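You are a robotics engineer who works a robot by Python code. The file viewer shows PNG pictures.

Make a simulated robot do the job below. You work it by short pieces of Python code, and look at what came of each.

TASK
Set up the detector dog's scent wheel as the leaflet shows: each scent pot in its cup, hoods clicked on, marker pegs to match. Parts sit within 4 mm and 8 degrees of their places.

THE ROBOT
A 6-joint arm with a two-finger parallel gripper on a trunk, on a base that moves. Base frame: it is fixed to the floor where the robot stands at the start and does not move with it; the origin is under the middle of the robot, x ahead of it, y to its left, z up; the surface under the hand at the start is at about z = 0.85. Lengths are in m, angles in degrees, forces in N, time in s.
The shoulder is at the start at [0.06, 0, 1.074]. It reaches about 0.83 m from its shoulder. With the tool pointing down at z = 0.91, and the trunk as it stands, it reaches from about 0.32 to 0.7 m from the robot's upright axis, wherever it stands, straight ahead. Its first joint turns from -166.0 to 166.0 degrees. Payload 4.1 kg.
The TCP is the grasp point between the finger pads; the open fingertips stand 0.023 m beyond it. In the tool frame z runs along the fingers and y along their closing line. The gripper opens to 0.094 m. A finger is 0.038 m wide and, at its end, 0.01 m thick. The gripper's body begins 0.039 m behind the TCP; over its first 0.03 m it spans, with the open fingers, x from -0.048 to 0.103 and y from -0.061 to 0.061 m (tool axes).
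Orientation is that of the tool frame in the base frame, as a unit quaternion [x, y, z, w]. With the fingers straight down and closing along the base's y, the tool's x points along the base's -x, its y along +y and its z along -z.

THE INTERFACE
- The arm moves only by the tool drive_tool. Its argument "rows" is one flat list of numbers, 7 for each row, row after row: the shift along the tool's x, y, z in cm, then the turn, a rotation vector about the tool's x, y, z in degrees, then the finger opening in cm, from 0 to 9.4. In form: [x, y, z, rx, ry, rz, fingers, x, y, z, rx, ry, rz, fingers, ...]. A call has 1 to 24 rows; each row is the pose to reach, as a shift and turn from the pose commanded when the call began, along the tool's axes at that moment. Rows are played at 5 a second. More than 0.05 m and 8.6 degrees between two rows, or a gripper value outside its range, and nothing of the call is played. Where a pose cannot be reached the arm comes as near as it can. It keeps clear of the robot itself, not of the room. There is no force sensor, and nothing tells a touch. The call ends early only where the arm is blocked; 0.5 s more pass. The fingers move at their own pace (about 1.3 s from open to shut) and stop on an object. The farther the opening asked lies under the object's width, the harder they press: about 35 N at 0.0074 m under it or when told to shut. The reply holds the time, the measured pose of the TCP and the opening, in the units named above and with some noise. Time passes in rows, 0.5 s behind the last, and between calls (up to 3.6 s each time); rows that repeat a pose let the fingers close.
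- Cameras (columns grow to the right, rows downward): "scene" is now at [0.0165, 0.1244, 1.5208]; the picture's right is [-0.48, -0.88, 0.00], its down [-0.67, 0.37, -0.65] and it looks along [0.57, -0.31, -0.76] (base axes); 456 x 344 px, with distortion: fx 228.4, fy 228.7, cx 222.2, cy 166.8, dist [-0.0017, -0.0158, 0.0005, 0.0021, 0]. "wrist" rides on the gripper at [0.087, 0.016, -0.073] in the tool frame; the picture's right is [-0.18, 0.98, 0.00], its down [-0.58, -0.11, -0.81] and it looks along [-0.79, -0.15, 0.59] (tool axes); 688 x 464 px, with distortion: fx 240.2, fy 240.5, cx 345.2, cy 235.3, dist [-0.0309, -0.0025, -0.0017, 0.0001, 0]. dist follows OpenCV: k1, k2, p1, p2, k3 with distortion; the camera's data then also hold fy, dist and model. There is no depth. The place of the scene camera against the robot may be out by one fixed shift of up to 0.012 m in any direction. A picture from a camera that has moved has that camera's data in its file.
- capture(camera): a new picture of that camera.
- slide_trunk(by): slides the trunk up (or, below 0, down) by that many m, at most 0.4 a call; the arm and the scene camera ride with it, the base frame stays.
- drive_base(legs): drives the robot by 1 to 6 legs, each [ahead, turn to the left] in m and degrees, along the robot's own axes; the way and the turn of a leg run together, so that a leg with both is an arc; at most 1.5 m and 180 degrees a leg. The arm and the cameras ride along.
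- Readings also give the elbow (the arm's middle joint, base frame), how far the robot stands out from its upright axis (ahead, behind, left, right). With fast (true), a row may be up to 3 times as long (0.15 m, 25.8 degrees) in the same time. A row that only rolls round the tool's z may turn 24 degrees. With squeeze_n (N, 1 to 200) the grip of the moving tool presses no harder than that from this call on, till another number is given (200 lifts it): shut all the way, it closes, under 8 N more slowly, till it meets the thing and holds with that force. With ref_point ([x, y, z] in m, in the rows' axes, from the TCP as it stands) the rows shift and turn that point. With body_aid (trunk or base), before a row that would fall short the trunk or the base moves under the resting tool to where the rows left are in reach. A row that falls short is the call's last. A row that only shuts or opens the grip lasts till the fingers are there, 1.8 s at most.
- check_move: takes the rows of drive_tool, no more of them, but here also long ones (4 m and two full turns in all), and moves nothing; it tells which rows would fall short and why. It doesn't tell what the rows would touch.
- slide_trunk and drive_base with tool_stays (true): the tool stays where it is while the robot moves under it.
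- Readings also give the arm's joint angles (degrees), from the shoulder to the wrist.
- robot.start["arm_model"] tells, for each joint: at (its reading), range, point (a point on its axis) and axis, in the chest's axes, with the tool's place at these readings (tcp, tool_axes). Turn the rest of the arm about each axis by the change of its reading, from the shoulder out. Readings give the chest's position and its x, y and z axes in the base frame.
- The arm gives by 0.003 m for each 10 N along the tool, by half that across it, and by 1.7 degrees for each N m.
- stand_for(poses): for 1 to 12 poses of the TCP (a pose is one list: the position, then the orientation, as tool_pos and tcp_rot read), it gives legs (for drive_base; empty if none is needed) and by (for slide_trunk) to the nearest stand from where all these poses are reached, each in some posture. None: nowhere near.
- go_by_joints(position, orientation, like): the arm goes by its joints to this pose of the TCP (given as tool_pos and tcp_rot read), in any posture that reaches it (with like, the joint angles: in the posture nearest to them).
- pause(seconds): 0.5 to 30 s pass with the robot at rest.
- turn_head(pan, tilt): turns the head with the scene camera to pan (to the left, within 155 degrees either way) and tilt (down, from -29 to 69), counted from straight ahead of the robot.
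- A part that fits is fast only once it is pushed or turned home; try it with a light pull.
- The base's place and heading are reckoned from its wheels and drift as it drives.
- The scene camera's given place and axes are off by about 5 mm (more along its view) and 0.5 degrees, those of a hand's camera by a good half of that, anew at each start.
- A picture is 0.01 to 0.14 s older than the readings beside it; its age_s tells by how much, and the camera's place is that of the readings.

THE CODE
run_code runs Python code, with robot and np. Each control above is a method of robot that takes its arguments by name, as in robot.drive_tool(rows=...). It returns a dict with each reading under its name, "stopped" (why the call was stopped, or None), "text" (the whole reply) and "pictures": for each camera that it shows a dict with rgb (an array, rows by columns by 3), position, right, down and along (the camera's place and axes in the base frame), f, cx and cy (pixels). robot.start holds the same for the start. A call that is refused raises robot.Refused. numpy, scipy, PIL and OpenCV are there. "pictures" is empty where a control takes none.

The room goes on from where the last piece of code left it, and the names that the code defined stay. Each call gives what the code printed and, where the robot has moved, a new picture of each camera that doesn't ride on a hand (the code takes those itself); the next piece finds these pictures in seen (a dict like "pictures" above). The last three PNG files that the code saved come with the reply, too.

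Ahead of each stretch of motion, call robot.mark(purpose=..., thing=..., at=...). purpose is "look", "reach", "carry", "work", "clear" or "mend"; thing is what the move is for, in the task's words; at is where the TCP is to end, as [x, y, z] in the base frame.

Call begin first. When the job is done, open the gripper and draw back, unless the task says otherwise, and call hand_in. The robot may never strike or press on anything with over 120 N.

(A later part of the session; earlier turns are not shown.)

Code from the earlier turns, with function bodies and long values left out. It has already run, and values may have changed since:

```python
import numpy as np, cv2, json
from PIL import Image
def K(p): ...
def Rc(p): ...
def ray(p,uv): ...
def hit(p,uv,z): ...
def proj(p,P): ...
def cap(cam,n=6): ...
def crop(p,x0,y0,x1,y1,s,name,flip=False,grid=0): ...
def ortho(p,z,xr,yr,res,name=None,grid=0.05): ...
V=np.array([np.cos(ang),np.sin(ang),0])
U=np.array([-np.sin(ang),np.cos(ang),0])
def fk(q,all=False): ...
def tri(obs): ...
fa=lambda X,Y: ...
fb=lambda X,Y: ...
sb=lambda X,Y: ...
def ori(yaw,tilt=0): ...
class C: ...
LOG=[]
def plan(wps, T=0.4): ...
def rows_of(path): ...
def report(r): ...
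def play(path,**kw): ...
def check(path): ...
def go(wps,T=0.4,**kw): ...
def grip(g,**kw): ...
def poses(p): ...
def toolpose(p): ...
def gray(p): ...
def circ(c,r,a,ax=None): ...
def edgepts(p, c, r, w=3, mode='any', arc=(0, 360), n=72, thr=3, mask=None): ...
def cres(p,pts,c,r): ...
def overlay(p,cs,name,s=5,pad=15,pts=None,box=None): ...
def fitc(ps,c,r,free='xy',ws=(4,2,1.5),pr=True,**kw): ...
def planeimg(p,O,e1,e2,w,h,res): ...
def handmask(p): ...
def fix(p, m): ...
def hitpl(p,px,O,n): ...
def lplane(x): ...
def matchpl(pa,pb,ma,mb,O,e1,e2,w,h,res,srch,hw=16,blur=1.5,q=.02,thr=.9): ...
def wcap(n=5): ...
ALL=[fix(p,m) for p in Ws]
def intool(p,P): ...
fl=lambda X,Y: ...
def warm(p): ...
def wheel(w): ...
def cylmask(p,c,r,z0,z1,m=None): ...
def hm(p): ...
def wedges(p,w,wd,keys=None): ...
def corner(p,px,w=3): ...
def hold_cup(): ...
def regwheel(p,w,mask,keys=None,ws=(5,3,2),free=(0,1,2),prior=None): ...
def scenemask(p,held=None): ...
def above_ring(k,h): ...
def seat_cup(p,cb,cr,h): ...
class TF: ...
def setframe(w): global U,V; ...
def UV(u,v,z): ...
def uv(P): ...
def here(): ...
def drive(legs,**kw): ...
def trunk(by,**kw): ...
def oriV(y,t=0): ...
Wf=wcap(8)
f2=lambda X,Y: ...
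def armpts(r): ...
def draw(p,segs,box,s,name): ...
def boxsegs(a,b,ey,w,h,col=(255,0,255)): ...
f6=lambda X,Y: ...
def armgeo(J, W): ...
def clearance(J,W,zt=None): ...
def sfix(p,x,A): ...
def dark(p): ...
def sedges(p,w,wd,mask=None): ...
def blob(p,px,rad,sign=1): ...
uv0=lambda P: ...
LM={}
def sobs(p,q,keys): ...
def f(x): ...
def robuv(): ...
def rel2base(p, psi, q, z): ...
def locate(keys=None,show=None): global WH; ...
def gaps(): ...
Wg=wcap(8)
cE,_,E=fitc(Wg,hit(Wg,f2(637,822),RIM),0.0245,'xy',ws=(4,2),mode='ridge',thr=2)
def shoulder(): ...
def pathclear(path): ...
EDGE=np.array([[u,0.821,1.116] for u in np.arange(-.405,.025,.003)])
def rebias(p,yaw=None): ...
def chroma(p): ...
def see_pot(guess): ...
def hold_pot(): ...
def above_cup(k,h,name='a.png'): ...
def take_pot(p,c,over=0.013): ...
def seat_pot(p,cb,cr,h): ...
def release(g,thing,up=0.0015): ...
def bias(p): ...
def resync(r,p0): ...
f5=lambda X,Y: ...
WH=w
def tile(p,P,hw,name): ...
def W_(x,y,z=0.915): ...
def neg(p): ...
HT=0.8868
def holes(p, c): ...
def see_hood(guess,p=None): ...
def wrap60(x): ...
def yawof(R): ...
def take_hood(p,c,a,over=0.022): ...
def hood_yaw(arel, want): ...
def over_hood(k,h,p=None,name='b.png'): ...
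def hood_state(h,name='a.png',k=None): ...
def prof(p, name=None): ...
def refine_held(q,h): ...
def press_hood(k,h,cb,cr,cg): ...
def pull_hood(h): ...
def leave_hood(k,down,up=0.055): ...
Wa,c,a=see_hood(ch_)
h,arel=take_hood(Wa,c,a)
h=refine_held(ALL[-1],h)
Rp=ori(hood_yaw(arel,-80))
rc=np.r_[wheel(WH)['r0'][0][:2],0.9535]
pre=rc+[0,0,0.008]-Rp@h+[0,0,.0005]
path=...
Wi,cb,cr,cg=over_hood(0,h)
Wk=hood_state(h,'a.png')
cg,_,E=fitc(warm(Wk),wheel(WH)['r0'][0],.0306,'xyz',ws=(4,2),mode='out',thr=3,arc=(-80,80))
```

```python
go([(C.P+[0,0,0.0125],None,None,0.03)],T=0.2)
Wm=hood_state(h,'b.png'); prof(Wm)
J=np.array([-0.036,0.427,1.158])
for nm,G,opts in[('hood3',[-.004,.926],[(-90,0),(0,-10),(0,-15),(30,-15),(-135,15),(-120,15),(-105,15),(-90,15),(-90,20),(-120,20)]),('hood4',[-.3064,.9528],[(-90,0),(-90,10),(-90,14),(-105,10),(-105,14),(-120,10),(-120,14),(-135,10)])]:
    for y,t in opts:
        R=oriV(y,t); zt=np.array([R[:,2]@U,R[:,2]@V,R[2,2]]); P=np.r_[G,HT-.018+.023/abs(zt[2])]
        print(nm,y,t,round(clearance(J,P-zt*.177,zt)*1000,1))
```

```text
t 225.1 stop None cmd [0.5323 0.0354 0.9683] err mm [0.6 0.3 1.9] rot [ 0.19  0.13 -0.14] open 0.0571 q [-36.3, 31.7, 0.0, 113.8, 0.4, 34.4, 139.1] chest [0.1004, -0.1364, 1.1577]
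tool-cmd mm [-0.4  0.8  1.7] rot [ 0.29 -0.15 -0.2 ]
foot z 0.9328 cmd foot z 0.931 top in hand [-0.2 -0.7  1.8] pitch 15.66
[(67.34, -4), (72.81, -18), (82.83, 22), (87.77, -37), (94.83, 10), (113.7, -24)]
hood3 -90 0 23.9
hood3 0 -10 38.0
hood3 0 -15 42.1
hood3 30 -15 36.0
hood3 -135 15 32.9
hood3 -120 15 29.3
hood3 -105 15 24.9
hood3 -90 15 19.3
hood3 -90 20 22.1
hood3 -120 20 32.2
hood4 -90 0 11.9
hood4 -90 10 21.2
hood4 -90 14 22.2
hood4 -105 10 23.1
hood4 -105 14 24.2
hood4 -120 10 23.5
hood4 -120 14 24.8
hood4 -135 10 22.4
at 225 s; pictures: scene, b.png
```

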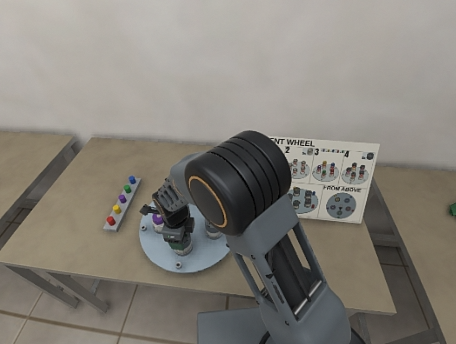

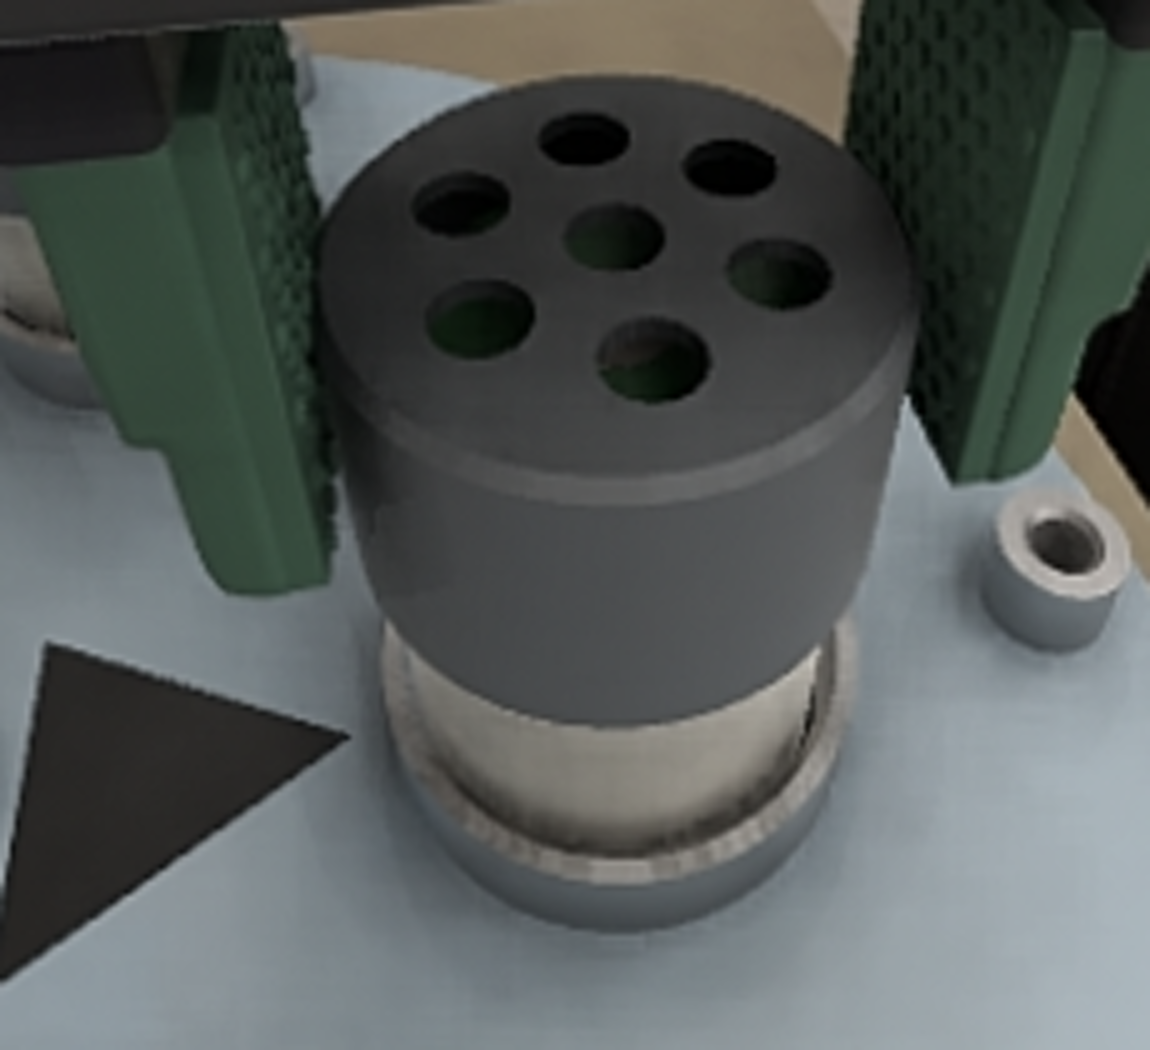

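```python
Wo=leave_hood(0,0.0042)
go([(C.P+[0,0,0.062],None,None,0.15)])
Wk=wcap(6); rebias(Wk,-0.12); C.P[2]+=0.001
w=regwheel(Wk,WH,scenemask(Wk)); WH=w; setframe(WH); print(robuv()); gaps()
overlay(Wk,list(wheel(WH).values()),'a.png',box=(0,0,688,300))
robot.mark(purpose='reach',thing='hood behind the leaflet',at=UV(-.004,.926,.89).tolist())
r=drive([[0.17,0]])
Wk=wcap(6)
w=regwheel(Wk,WH,scenemask(Wk),ws=(8,5,3,2)); WH=w; setframe(WH); print(robuv()); gaps()
overlay(Wk,list(wheel(WH).values()),'b.png',box=(0,0,688,300))
```

```text
t 225.8 stop None cmd [0.5323 0.0354 0.9641] err mm [-0.4 -0.9  3.1] rot [ 0.25  0.03 -0.14] open 0.0571 q [-36.3, 32.1, 0.0, 113.8, 0.5, 33.8, 139.0] chest [0.1003, -0.1364, 1.1578]
t 226.7 stop None cmd [0.5323 0.0354 0.9641] err mm [1.  0.9 2.5] rot [ 0.25  0.03 -0.14] open 0.0781 q [-36.2, 32.4, 0.0, 113.6, 0.5, 33.8, 139.0] chest [0.1004, -0.1365, 1.1578]
tool-cmd mm [0.4 0.4 1. ] rot [ 0.4  -0.1  -0.21]
[(76.04, -15), (86.76, 17), (91.65, -32), (95.81, 9), (99.1, 10), (115.42, -24)]
t 228.1 stop None cmd [0.5323 0.0354 1.0261] err mm [0.8 0.  2.2] rot [ 0.25  0.03 -0.14] open 0.0781 q [-36.3, 24.1, 0.0, 113.2, 0.4, 42.5, 139.1] chest [0.1004, -0.1365, 1.1578]
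tool-cmd mm [-0.2  0.7  1.6] rot [ 0.45 -0.14 -0.15]
wheel [620.91  -1.3  157.65] {'r0': 9, 's0': 24, 'r3': 10, 'r4': 6, 'disc': 65} 0.24
(array([-0.094 ,  0.1547]), np.float64(11.72153296897813))
r4 [0.4384 0.1415] s4 [0.4068 0.0866] r0 [0.3913 0.2472] leg [ 0.2077 -0.2902] J [-0.0818  0.2134]
t 229.8 None turned -0.04 -0.2 tcp [0.2629 0.6599 1.0271] chest [0.2714, -0.1677, 1.1578]
tool-cmd mm [ 0.   0.  -0.6] rot [ 0.39 -0.23 -0.03]
wheel [618.05  -2.85 158.65] {'r1': 5, 'disc': 52} 0.52
(array([-0.0515,  0.322 ]), np.float64(10.71755875082386))
r4 [0.2636 0.1385] s4 [0.2329 0.083 ] r0 [0.2146 0.2433] leg [ 0.0404 -0.2972] J [-0.0403  0.381 ]
at 230 s; pictures: scene, a.png, b.png
```

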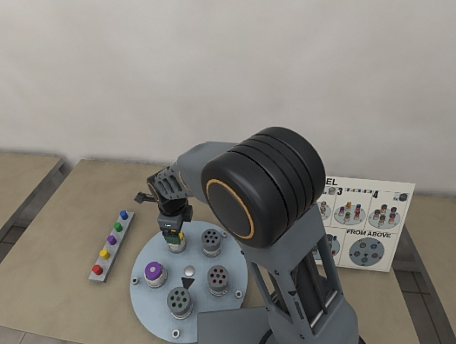

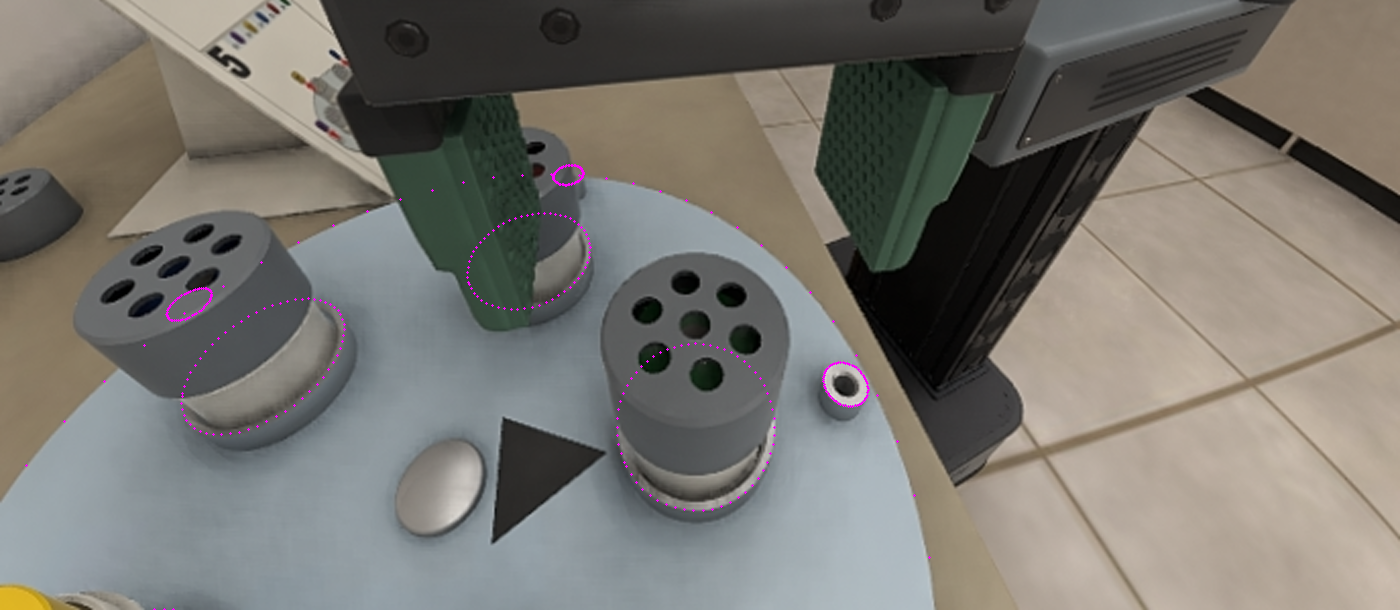

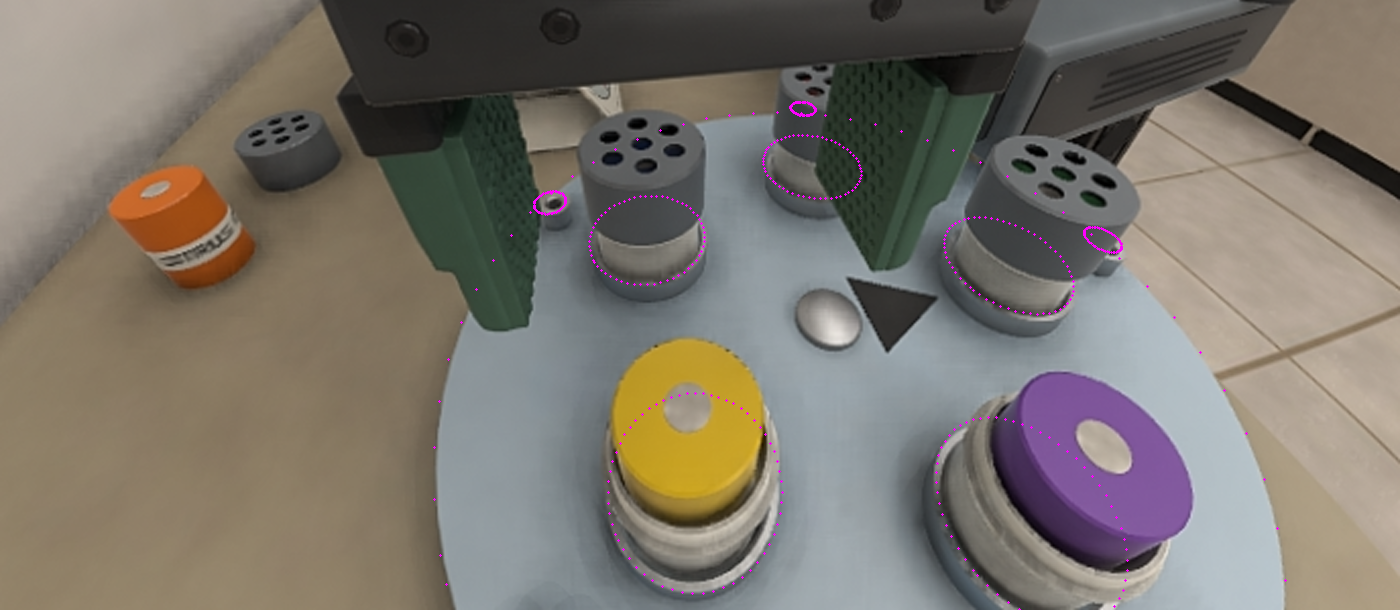

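```python
import inspect
names=['plan','play','go','check','grip','release','wcap','bias','rebias','drive','locate','robuv','gaps','see_hood','take_hood','refine_held','hood_yaw','over_hood','press_hood','pull_hood','leave_hood','pathclear','clearance','shoulder','oriV','ori','intool','hm','cylmask','fitc','overlay','crop','hit','proj','tri','blob','regwheel','setframe','wheel','sx']
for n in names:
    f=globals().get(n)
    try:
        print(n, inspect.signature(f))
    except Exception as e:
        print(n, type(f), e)
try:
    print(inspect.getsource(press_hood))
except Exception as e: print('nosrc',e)
print(robuv(), gaps())
print(C.P,C.g,uv(C.P))
print(LM)
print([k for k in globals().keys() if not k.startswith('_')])
```

```text
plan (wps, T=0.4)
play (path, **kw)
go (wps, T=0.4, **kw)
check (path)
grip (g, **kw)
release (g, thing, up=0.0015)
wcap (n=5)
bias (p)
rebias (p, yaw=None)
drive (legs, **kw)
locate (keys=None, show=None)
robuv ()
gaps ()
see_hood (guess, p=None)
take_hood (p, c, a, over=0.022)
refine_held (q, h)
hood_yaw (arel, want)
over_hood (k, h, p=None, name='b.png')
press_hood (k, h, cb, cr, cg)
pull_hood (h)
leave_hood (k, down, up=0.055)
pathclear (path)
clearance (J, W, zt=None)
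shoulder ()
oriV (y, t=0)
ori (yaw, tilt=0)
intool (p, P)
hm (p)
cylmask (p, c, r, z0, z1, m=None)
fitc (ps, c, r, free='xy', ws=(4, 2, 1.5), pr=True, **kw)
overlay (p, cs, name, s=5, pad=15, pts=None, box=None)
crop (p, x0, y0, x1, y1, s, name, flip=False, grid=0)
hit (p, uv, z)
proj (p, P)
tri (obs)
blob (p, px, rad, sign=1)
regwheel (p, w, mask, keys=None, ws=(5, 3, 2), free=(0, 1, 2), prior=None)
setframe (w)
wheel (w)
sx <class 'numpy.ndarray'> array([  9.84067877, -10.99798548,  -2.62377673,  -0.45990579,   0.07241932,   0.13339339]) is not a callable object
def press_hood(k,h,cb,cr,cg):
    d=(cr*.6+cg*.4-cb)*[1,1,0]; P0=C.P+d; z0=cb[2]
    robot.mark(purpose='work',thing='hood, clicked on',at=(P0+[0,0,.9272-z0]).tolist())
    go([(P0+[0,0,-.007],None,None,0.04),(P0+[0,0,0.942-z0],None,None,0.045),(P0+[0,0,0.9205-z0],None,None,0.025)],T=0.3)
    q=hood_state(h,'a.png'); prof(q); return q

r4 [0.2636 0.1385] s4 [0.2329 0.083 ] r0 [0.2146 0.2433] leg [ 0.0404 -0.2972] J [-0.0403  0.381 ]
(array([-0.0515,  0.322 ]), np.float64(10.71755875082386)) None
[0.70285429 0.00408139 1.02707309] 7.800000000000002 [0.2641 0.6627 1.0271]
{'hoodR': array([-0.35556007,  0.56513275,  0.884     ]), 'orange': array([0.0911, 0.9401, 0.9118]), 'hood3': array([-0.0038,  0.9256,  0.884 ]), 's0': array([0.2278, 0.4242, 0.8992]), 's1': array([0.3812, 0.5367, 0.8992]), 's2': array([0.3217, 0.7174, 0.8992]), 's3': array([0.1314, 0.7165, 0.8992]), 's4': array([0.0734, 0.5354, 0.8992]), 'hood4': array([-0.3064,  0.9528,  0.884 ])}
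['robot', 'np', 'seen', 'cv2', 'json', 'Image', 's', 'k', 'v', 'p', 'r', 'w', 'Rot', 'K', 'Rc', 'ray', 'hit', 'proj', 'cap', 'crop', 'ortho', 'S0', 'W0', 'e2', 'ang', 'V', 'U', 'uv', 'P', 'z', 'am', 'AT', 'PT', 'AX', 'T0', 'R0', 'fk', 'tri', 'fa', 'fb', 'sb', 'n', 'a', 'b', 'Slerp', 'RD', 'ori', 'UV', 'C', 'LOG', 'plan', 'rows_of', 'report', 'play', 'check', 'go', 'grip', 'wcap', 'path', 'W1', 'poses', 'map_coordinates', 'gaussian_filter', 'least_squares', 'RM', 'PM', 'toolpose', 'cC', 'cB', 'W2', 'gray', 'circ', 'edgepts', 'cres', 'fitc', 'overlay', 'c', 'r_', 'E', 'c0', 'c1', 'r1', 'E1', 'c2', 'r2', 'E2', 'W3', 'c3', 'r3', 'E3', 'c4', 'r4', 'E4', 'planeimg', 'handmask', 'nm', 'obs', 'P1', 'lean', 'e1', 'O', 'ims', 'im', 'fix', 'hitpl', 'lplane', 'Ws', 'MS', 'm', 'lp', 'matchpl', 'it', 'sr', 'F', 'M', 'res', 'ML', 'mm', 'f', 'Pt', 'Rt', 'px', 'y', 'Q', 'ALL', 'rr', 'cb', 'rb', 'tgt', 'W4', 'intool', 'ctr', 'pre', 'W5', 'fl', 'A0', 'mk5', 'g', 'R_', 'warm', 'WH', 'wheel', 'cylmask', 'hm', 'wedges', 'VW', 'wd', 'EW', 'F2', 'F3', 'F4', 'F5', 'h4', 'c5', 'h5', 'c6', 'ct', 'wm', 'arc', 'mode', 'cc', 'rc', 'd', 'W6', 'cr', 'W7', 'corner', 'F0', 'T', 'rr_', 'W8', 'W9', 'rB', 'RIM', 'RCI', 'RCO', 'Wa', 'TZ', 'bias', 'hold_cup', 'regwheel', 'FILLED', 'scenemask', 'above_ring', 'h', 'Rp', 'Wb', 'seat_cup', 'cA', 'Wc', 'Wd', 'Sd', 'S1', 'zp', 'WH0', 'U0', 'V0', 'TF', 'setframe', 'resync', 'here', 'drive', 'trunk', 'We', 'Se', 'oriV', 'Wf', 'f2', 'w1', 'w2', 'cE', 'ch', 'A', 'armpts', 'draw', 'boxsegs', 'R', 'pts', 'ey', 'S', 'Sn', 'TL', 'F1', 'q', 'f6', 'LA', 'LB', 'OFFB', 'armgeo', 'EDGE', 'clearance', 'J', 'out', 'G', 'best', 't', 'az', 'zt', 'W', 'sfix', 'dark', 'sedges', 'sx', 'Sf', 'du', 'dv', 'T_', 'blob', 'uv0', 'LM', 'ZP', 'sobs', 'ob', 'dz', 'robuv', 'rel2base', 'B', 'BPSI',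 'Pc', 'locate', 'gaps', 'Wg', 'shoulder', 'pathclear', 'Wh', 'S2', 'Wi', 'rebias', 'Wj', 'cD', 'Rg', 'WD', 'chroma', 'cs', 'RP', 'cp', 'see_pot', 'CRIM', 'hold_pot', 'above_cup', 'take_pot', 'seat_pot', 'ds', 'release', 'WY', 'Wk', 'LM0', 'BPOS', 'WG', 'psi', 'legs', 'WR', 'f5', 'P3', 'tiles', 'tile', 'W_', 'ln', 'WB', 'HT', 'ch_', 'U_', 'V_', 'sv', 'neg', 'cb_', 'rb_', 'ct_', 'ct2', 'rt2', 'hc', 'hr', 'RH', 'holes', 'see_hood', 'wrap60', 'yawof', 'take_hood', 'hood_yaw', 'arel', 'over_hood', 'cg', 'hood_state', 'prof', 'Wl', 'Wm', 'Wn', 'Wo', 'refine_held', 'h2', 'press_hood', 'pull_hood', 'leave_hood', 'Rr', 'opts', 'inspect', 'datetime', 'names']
at 230 s; pictures: none, as the robot has not moved
```

```python
p=wcap()
Image.fromarray(p['rgb']).resize((1376,928),Image.LANCZOS).save('a.png')
s=robot.capture(camera='scene')['pictures']['scene']
Image.fromarray(s['rgb']).resize((1368,1032),Image.LANCZOS).save('b.png')
```

```text
tool-cmd mm [ 0.   0.  -0.6] rot [ 0.39 -0.23 -0.03]
at 230 s; pictures: a.png, b.png
```

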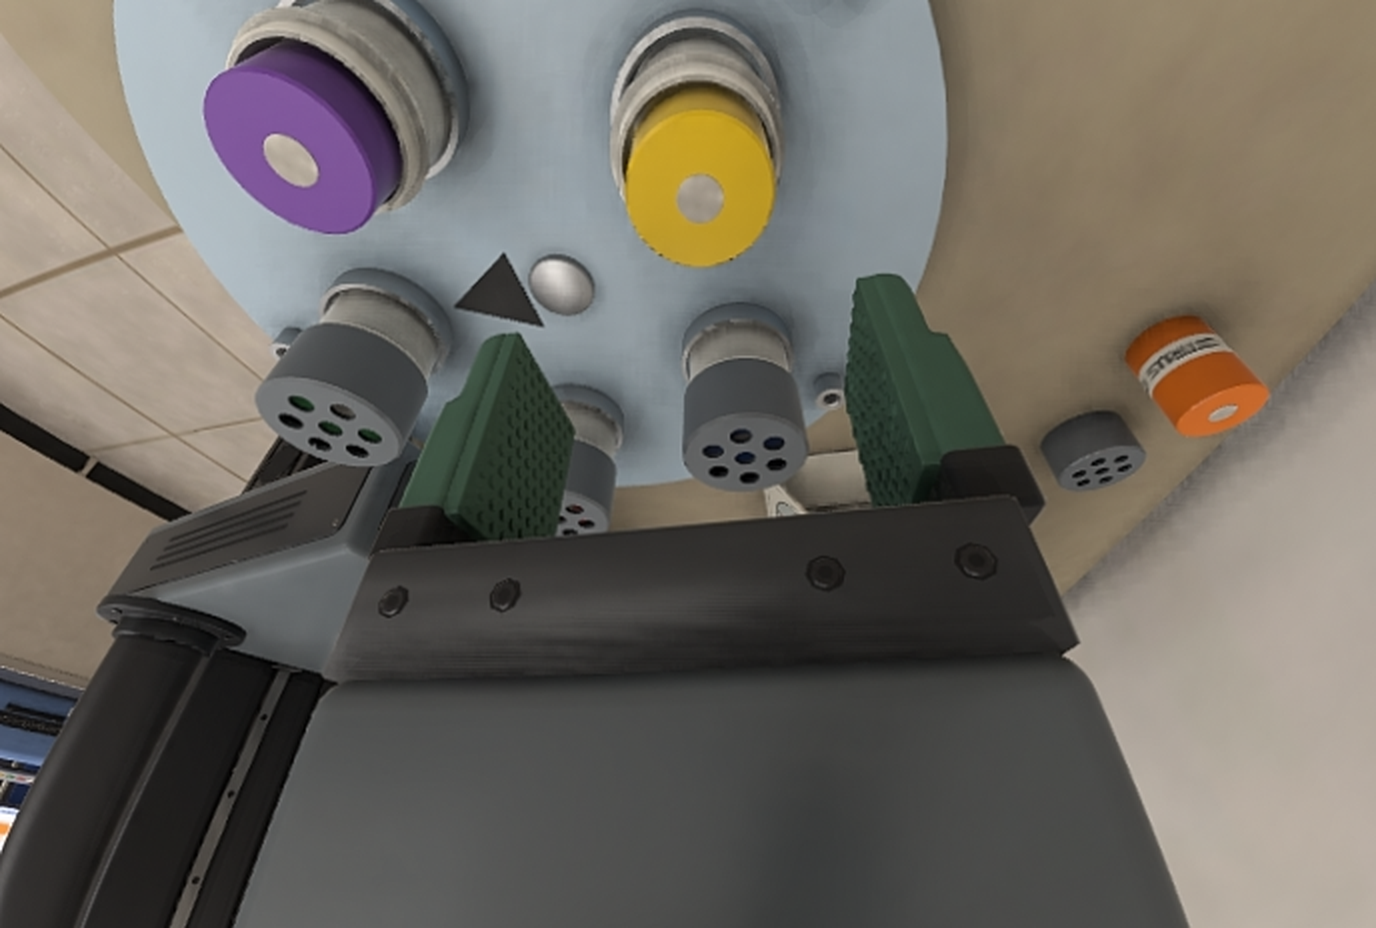

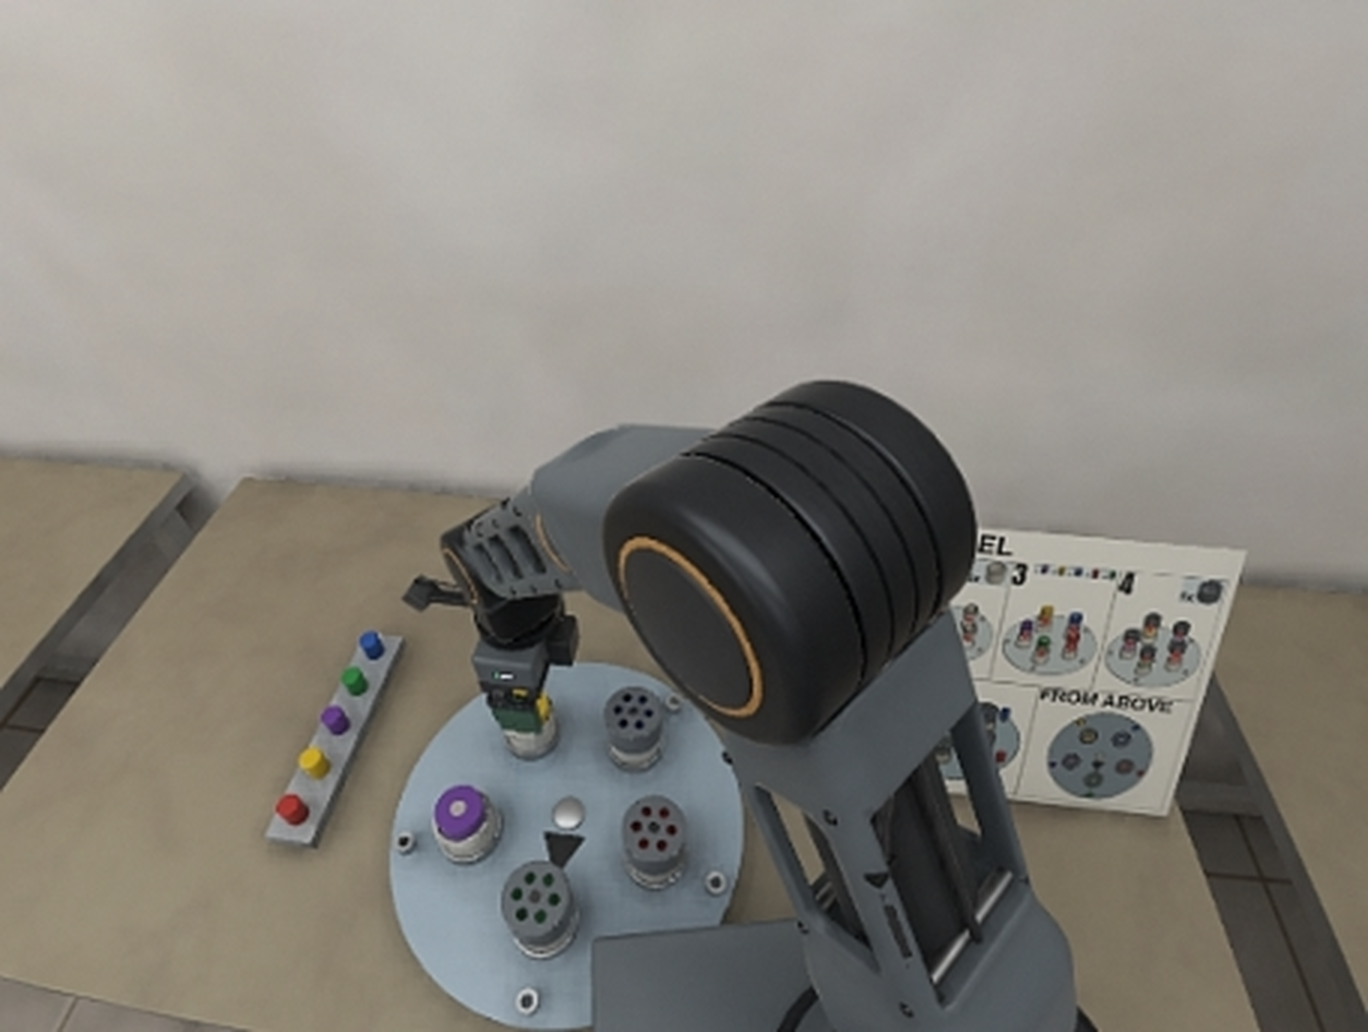

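```python
print(WH.round(2))
q=locate(keys=['s0','s1','s3','s4'],show='a.png'); gaps()
print(C.last['text'])
```

```text
[618.05  -2.85 158.65  98.5   30.64 899.13 161.81   9.01 899.21 179.87 882.82]
wheel [620.97  -2.77 157.62] shift [ 2.92  0.08 -1.03] mad 0.19 {'s0': [0.6, 0.1], 's1': [-0.3, -0.0], 's3': [0.1, 0.1], 's4': [0.1, 0.1]}
robot (array([-0.0573,  0.3244]), np.float64(11.746237526995037))
r4 [0.2648 0.1399] s4 [0.2332 0.085 ] r0 [0.2178 0.2456] leg [ 0.0339 -0.2917] J [-0.0451  0.3831]
t: 229.8
tool_pos: [0.7042, 0.0034, 1.0285]
tcp_rot: [0.837, 0.548, 0.001, -0.002]
opening: 0.0781
joint angles: [-36.3, 24.1, 0.0, 113.2, 0.4, 42.5, 139.1]
elbow: [0.4752, -0.1075, 1.4291]
trunk travel left (down, up): [-0.588, 0.002]
robot x, y, heading: [0.2692, -0.17, -10.4]
stands out: [0.454, 0.255, 0.357, 0.268]
chest position: [0.2714, -0.1677, 1.1578]
chest axes: [[0.9836, -0.1802, -0.0004], [0.1802, 0.9836, -0.0001], [0.0005, 0.0001, 1.0]]
head pan, tilt: [-5.1, 45.0]
at 230 s; pictures: a.png
```

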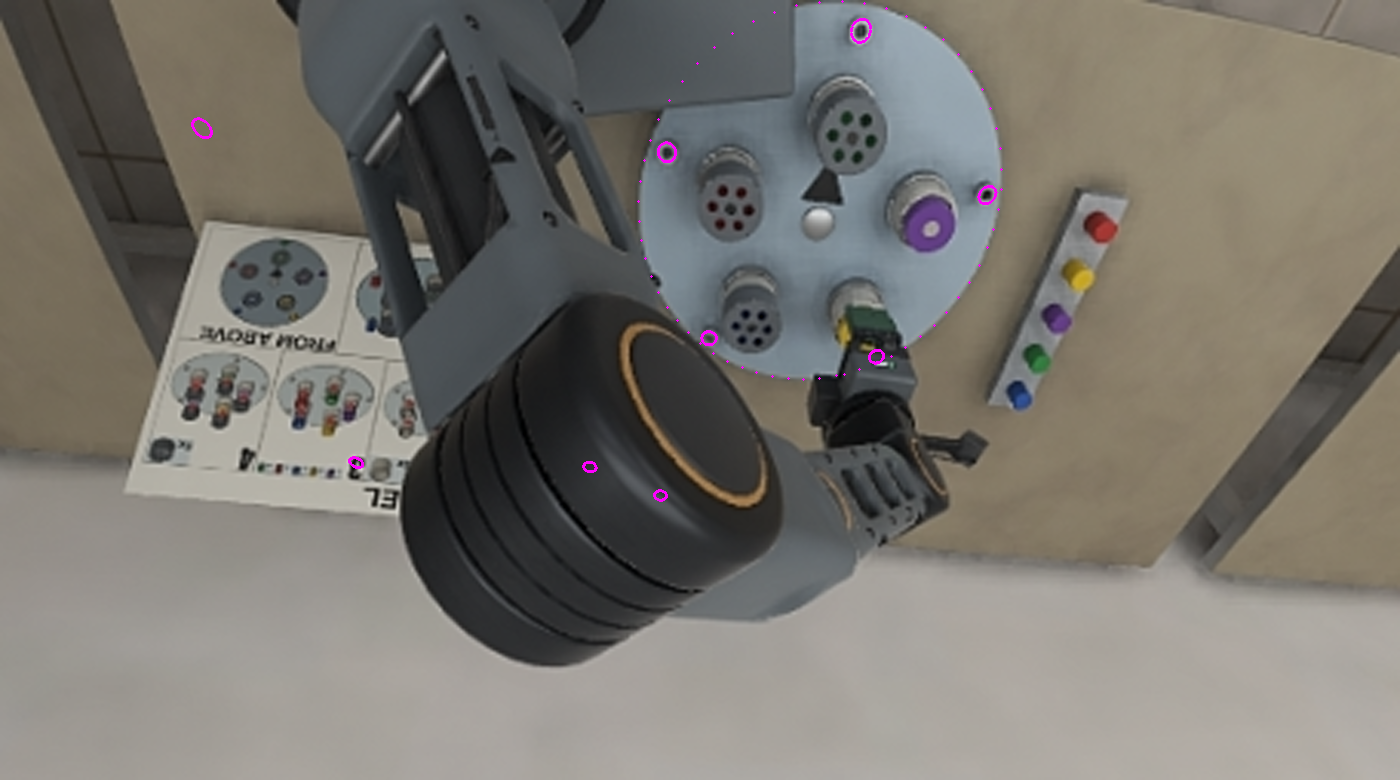

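```python
robot.mark(purpose='reach',thing='hood behind the leaflet',at=UV(-0.004,0.926,0.93).tolist())
r=drive([[0.042,0]])
q=locate(keys=['s0','s1','s3','s4'],show='a.png'); gaps(); print(uv(C.P), yawof(C.R)-TF.yaw)
```

```text
t 231.1 None turned 0.09 -0.1 tcp [0.2725 0.699  1.0271] chest [0.3095, -0.1745, 1.1586]
wheel [620.69  -2.66 157.98] shift [-0.28  0.11  0.36] mad 0.17 {'s1': [-0.2, 0.3], 's3': [0.0, 0.0], 's4': [-0.1, 1.0]}
robot (array([-0.0479,  0.3608]), np.float64(11.367499644928731))
r4 [0.2264 0.1396] s4 [0.1951 0.0845] r0 [0.1786 0.245 ] leg [-0.0017 -0.2935] J [-0.0361  0.4196]
[0.2718 0.6996 1.0271] -91.73549430228022
at 231 s; pictures: scene, a.png
```

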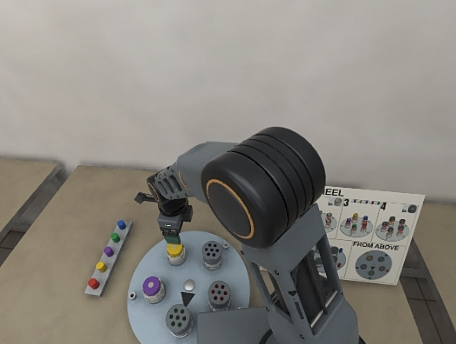

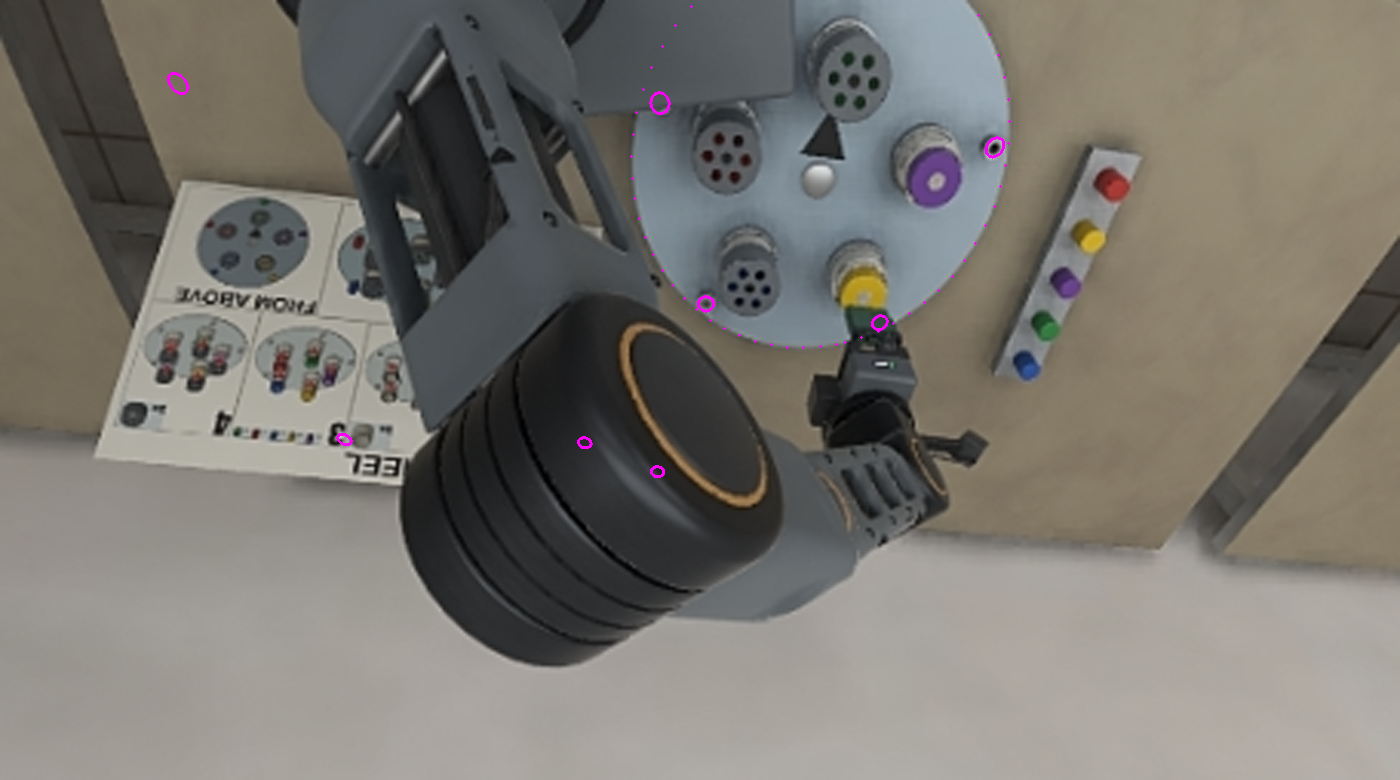

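```python
p=wcap(6)
w=regwheel(p,WH,scenemask(p))
print(WH[:3])
def cl(u,v,yaw,tilt,over):
    R=oriV(yaw,tilt); P=UV(u,v,HT-over+0.023/abs(R[2,2])); return pathclear([(P,R,7)])[0]
for over in (0.016,0.018,0.022):
    print(over,[cl(-.004,.926,-90,0,over)],[(y,t,cl(-.3064,.9528,y,t,over)) for y,t in [(-90,0),(-110,8),(-110,12),(-110,15),(-120,12),(-120,15),(-100,15)]])
print(EDGE[[0,-1]], len(EDGE))
for y,t in [(-90,0),(-110,5),(-130,5),(-130,8),(-110,10),(-70,-5),(-60,-8)]: print(y,t,cl(-.004,.926,y,t,.018))
Image.fromarray(p['rgb']).resize((1376,928),Image.LANCZOS).save('a.png')
```

```text
tool-cmd mm [0.  0.  0.5] rot [ 0.38 -0.19 -0.03]
wheel [618.09  -2.19 157.78] {'s2': 14, 's3': 15, 'disc': 54} 0.19
[620.6854984   -2.66289494 157.98387432]
0.016 [np.float64(23.0)] [(-90, 0, np.float64(10.0)), (-110, 8, np.float64(19.0)), (-110, 12, np.float64(23.0)), (-110, 15, np.float64(21.0)), (-120, 12, np.float64(22.0)), (-120, 15, np.float64(21.0)), (-100, 15, np.float64(21.0))]
0.018 [np.float64(22.0)] [(-90, 0, np.float64(9.0)), (-110, 8, np.float64(18.0)), (-110, 12, np.float64(21.0)), (-110, 15, np.float64(20.0)), (-120, 12, np.float64(21.0)), (-120, 15, np.float64(20.0)), (-100, 15, np.float64(19.0))]
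0.022 [np.float64(20.0)] [(-90, 0, np.float64(6.0)), (-110, 8, np.float64(15.0)), (-110, 12, np.float64(19.0)), (-110, 15, np.float64(17.0)), (-120, 12, np.float64(19.0)), (-120, 15, np.float64(17.0)), (-100, 15, np.float64(17.0))]
[[-0.405  0.821  1.116]
 [ 0.024  0.821  1.116]] 144
-90 0 22.0
-110 5 21.0
-130 5 24.0
-130 8 26.0
-110 10 22.0
-70 -5 23.0
-60 -8 25.0
at 231 s; pictures: a.png
```

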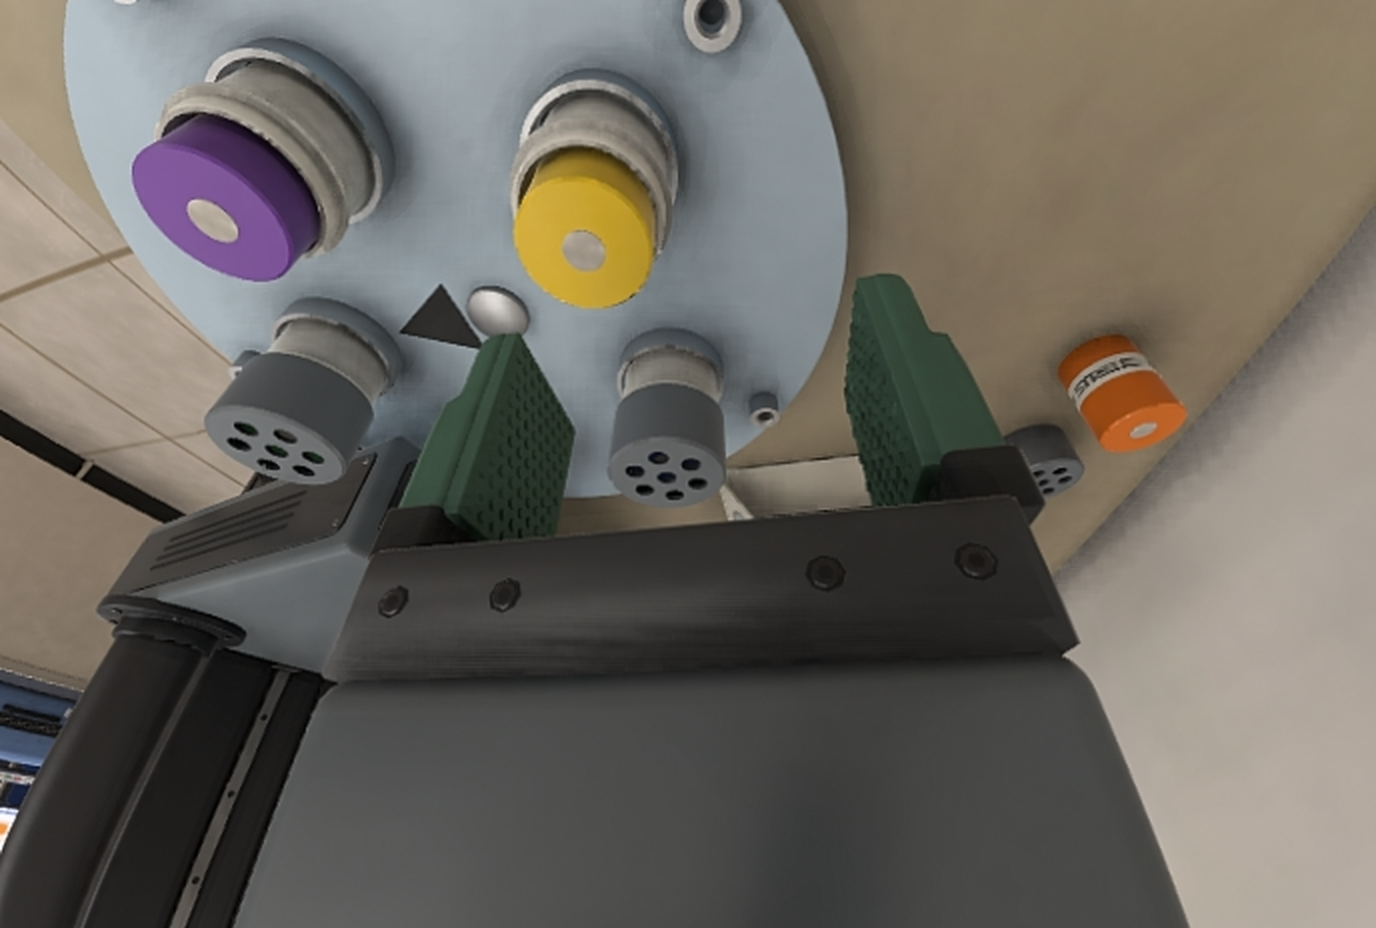

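```python
WH[:3]=[618.6,-2.3,157.8]; setframe(WH); print(robuv(),shoulder())
for P,R,r in LOG:
    if 80<r['t']<112: print(r['t'],P.round(3),round(yawof(R),1),round(np.degrees(np.arccos(-R[2,2])),1),r['opening'],r['robot x, y, heading'],r['joint angles'],r['elbow'])
R3=oriV(-90)
wps=[(UV(0.16,0.89,1.01),R3,None,0.25),(UV(0.10,0.93,0.985),None,None,0.18),(UV(0.02,0.927,0.955),None,None,0.12),(UV(-0.004,0.926,HT+0.044),None,None,0.08)]
path=plan(wps); print(len(path),pathclear(path)); print(check(path))
print(np.array([uv(P) for P,R,g in path]).round(3))
```

```text
(array([-0.0481,  0.3637]), np.float64(11.55137396405772)) [-0.0361  0.4225  1.1586]
80.2 [ 0.674 -0.076  0.938] -91.7 0.0 0.0737 [0.3188, -0.1725, -8.1] [-27.5, 27.0, 0.0, 134.0, -0.6, 19.0, 111.7] [0.5425, -0.1245, 1.4236]
83.9 [0.786 0.368 0.952] -109.1 19.0 0.0737 [0.3188, -0.1725, -8.1] [-59.8, 72.5, 0.0, 40.7, 8.1, 49.3, 156.5] [0.5663, 0.0574, 1.2191]
85.4 [0.791 0.368 0.903] -109.1 19.0 0.0737 [0.3188, -0.1725, -8.1] [-59.4, 81.1, 0.0, 32.7, 8.3, 48.7, 155.9] [0.5678, 0.0635, 1.1696]
88.2 [0.791 0.368 0.903] -109.1 19.0 0.056 [0.3188, -0.1725, -8.1] [-59.4, 81.3, 0.0, 32.3, 8.2, 49.1, 156.0] [0.5711, 0.0626, 1.1694]
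91.6 [0.717 0.032 0.96 ] -109.1 19.0 0.056 [0.3188, -0.1725, -8.1] [-34.5, 29.1, 0.0, 125.2, 47.4, 17.8, 91.1] [0.5407, -0.1028, 1.4133]
93.0 [0.716 0.031 0.938] -109.1 19.0 0.056 [0.3188, -0.1725, -8.1] [-34.3, 32.6, 0.0, 125.0, 56.8, 15.8, 81.2] [0.5519, -0.0914, 1.4002]
93.8 [0.716 0.031 0.938] -109.1 19.0 0.0739 [0.3188, -0.1725, -8.1] [-34.3, 32.7, 0.0, 125.0, 56.8, 15.7, 81.2] [0.5519, -0.0914, 1.4002]
97.2 [0.654 0.414 0.958] -91.1 9.0 0.0621 [0.3188, -0.1725, -8.1] [-71.9, 71.5, 0.0, 40.3, 4.2, 60.1, 153.1] [0.5102, 0.0933, 1.2231]
98.5 [0.656 0.415 0.928] -91.1 9.0 0.0621 [0.3188, -0.1725, -8.1] [-71.8, 75.5, 0.0, 37.9, 4.3, 58.6, 152.9] [0.5105, 0.0959, 1.1991]
99.9 [0.656 0.415 0.928] -91.1 9.0 0.0432 [0.3188, -0.1725, -8.1] [-71.8, 75.6, 0.0, 37.8, 4.3, 58.7, 152.9] [0.5105, 0.0959, 1.1991]
103.0 [0.627 0.105 1.021] -91.1 9.0 0.0432 [0.3188, -0.1725, -8.1] [-53.9, 18.4, 0.0, 125.0, 11.7, 30.7, 127.2] [0.4688, -0.0884, 1.445]
104.9 [0.626 0.104 0.966] -91.1 9.0 0.0432 [0.3188, -0.1725, -8.1] [-53.9, 26.5, 0.0, 125.7, 16.2, 22.1, 122.3] [0.4948, -0.0576, 1.4213]
105.7 [0.626 0.104 0.967] -91.1 9.0 0.0624 [0.3188, -0.1725, -8.1] [-54.0, 26.3, 0.0, 125.7, 16.1, 22.3, 122.4] [0.4954, -0.0593, 1.4257]
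107.9 [0.6   0.312 0.958] -91.1 0.0 0.0624 [0.3188, -0.1725, -8.1] [-73.4, 51.0, 0.0, 80.2, 0.1, 49.1, 156.5] [0.4816, 0.0622, 1.3278]
109.2 [0.601 0.313 0.927] -91.1 0.0 0.0624 [0.3188, -0.1725, -8.1] [-73.4, 55.0, 0.0, 78.6, 0.1, 46.5, 156.4] [0.4935, 0.0672, 1.3098]
111.0 [0.601 0.313 0.927] -91.1 0.0 0.0429 [0.3188, -0.1725, -8.1] [-73.4, 55.0, 0.0, 78.5, 0.1, 46.6, 156.5] [0.4935, 0.0672, 1.3098]
15 [239. 216. 179. 150. 129. 112.  97.  85.  76.  68.  60.  54.  47.  43.  42.]
every row is in reach
[[ 0.266  0.712  1.026]
 [ 0.25   0.74   1.024]
 [ 0.226  0.78   1.02 ]
 [ 0.201  0.821  1.016]
 [ 0.177  0.861  1.012]
 [ 0.152  0.892  1.006]
 [ 0.125  0.913  0.996]
 [ 0.1    0.925  0.985]
 [ 0.077  0.929  0.976]
 [ 0.056  0.928  0.968]
 [ 0.035  0.928  0.96 ]
 [ 0.018  0.927  0.951]
 [ 0.006  0.926  0.941]
 [-0.001  0.926  0.934]
 [-0.004  0.926  0.931]]
at 231 s; pictures: scene
```

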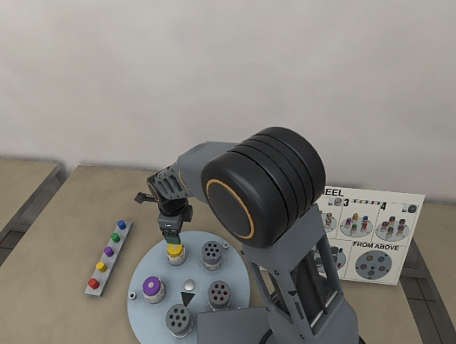

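```python
for P,R,r in LOG:
    if 55<r['t']<80: print(r['t'],P.round(3),round(yawof(R),1),round(np.degrees(np.arccos(-R[2,2])),1),r['opening'],r['robot x, y, heading'],r['joint angles'],r['elbow'])
print('cE',cE)
for nm in ['Wf','Wg','Wh','We']:
    p_=globals()[nm]; print(nm,p_['r']['t'],p_['Pt'].round(3))
Image.fromarray(Wf['rgb']).resize((1376,928),Image.LANCZOS).save('a.png')
Image.fromarray(Wg['rgb']).resize((1376,928),Image.LANCZOS).save('b.png')
```

```text
56.2 [ 0.57  -0.443  1.175] -122.0 0.0 0.0743 [0.1646, -0.032, -20.1] [28.4, 30.6, 0.0, 74.1, -0.1, 75.3, 74.2] [0.3477, -0.1914, 1.4006]
69.3 [ 0.812 -0.526  0.948] -110.0 0.0 0.0743 [0.3188, -0.1725, -8.1] [30.2, 53.8, 0.0, 76.2, -0.2, 49.9, 72.5] [0.5935, -0.3495, 1.3142]
70.9 [ 0.811 -0.525  0.904] -110.0 0.0 0.0743 [0.3188, -0.1725, -8.1] [30.2, 59.2, 0.0, 75.1, -0.2, 45.7, 72.6] [0.5978, -0.3598, 1.287]
72.4 [ 0.811 -0.525  0.904] -110.0 0.0 0.0556 [0.3188, -0.1725, -8.1] [30.2, 59.1, 0.0, 75.1, -0.2, 45.8, 72.6] [0.5978, -0.3598, 1.287]
code94:2: RuntimeWarning: invalid value encountered in arccos
  if 55<r['t']<80: print(r['t'],P.round(3),round(yawof(R),1),round(np.degrees(np.arccos(-R[2,2])),1),r['opening'],r['robot x, y, heading'],r['joint angles'],r['elbow'])
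77.1 [ 0.676 -0.076  0.963] -91.1 nan 0.0557 [0.3188, -0.1725, -8.1] [-27.5, 22.8, 0.0, 133.4, -0.1, 23.7, 111.2] [0.5204, -0.1287, 1.4335]
78.0 [ 0.675 -0.076  0.957] -91.7 0.0 0.0557 [0.3188, -0.1725, -8.1] [-27.7, 23.4, 0.0, 134.3, -0.2, 22.2, 111.4] [0.5239, -0.1317, 1.4308]
79.2 [ 0.674 -0.076  0.939] -91.7 0.0 0.0557 [0.3188, -0.1725, -8.1] [-27.5, 26.8, 0.0, 134.0, 0.0, 19.2, 111.1] [0.536, -0.1267, 1.4221]
cE [ 0.80916505 -0.52609953  0.9005    ]
Wf 52.4 [ 0.816 -0.155  0.944]
Wg 66.7 [ 0.795 -0.495  1.183]
Wh 69.3 [ 0.811 -0.526  0.947]
We 46.8 [ 0.681 -0.175  1.162]
at 231 s; pictures: a.png, b.png
```

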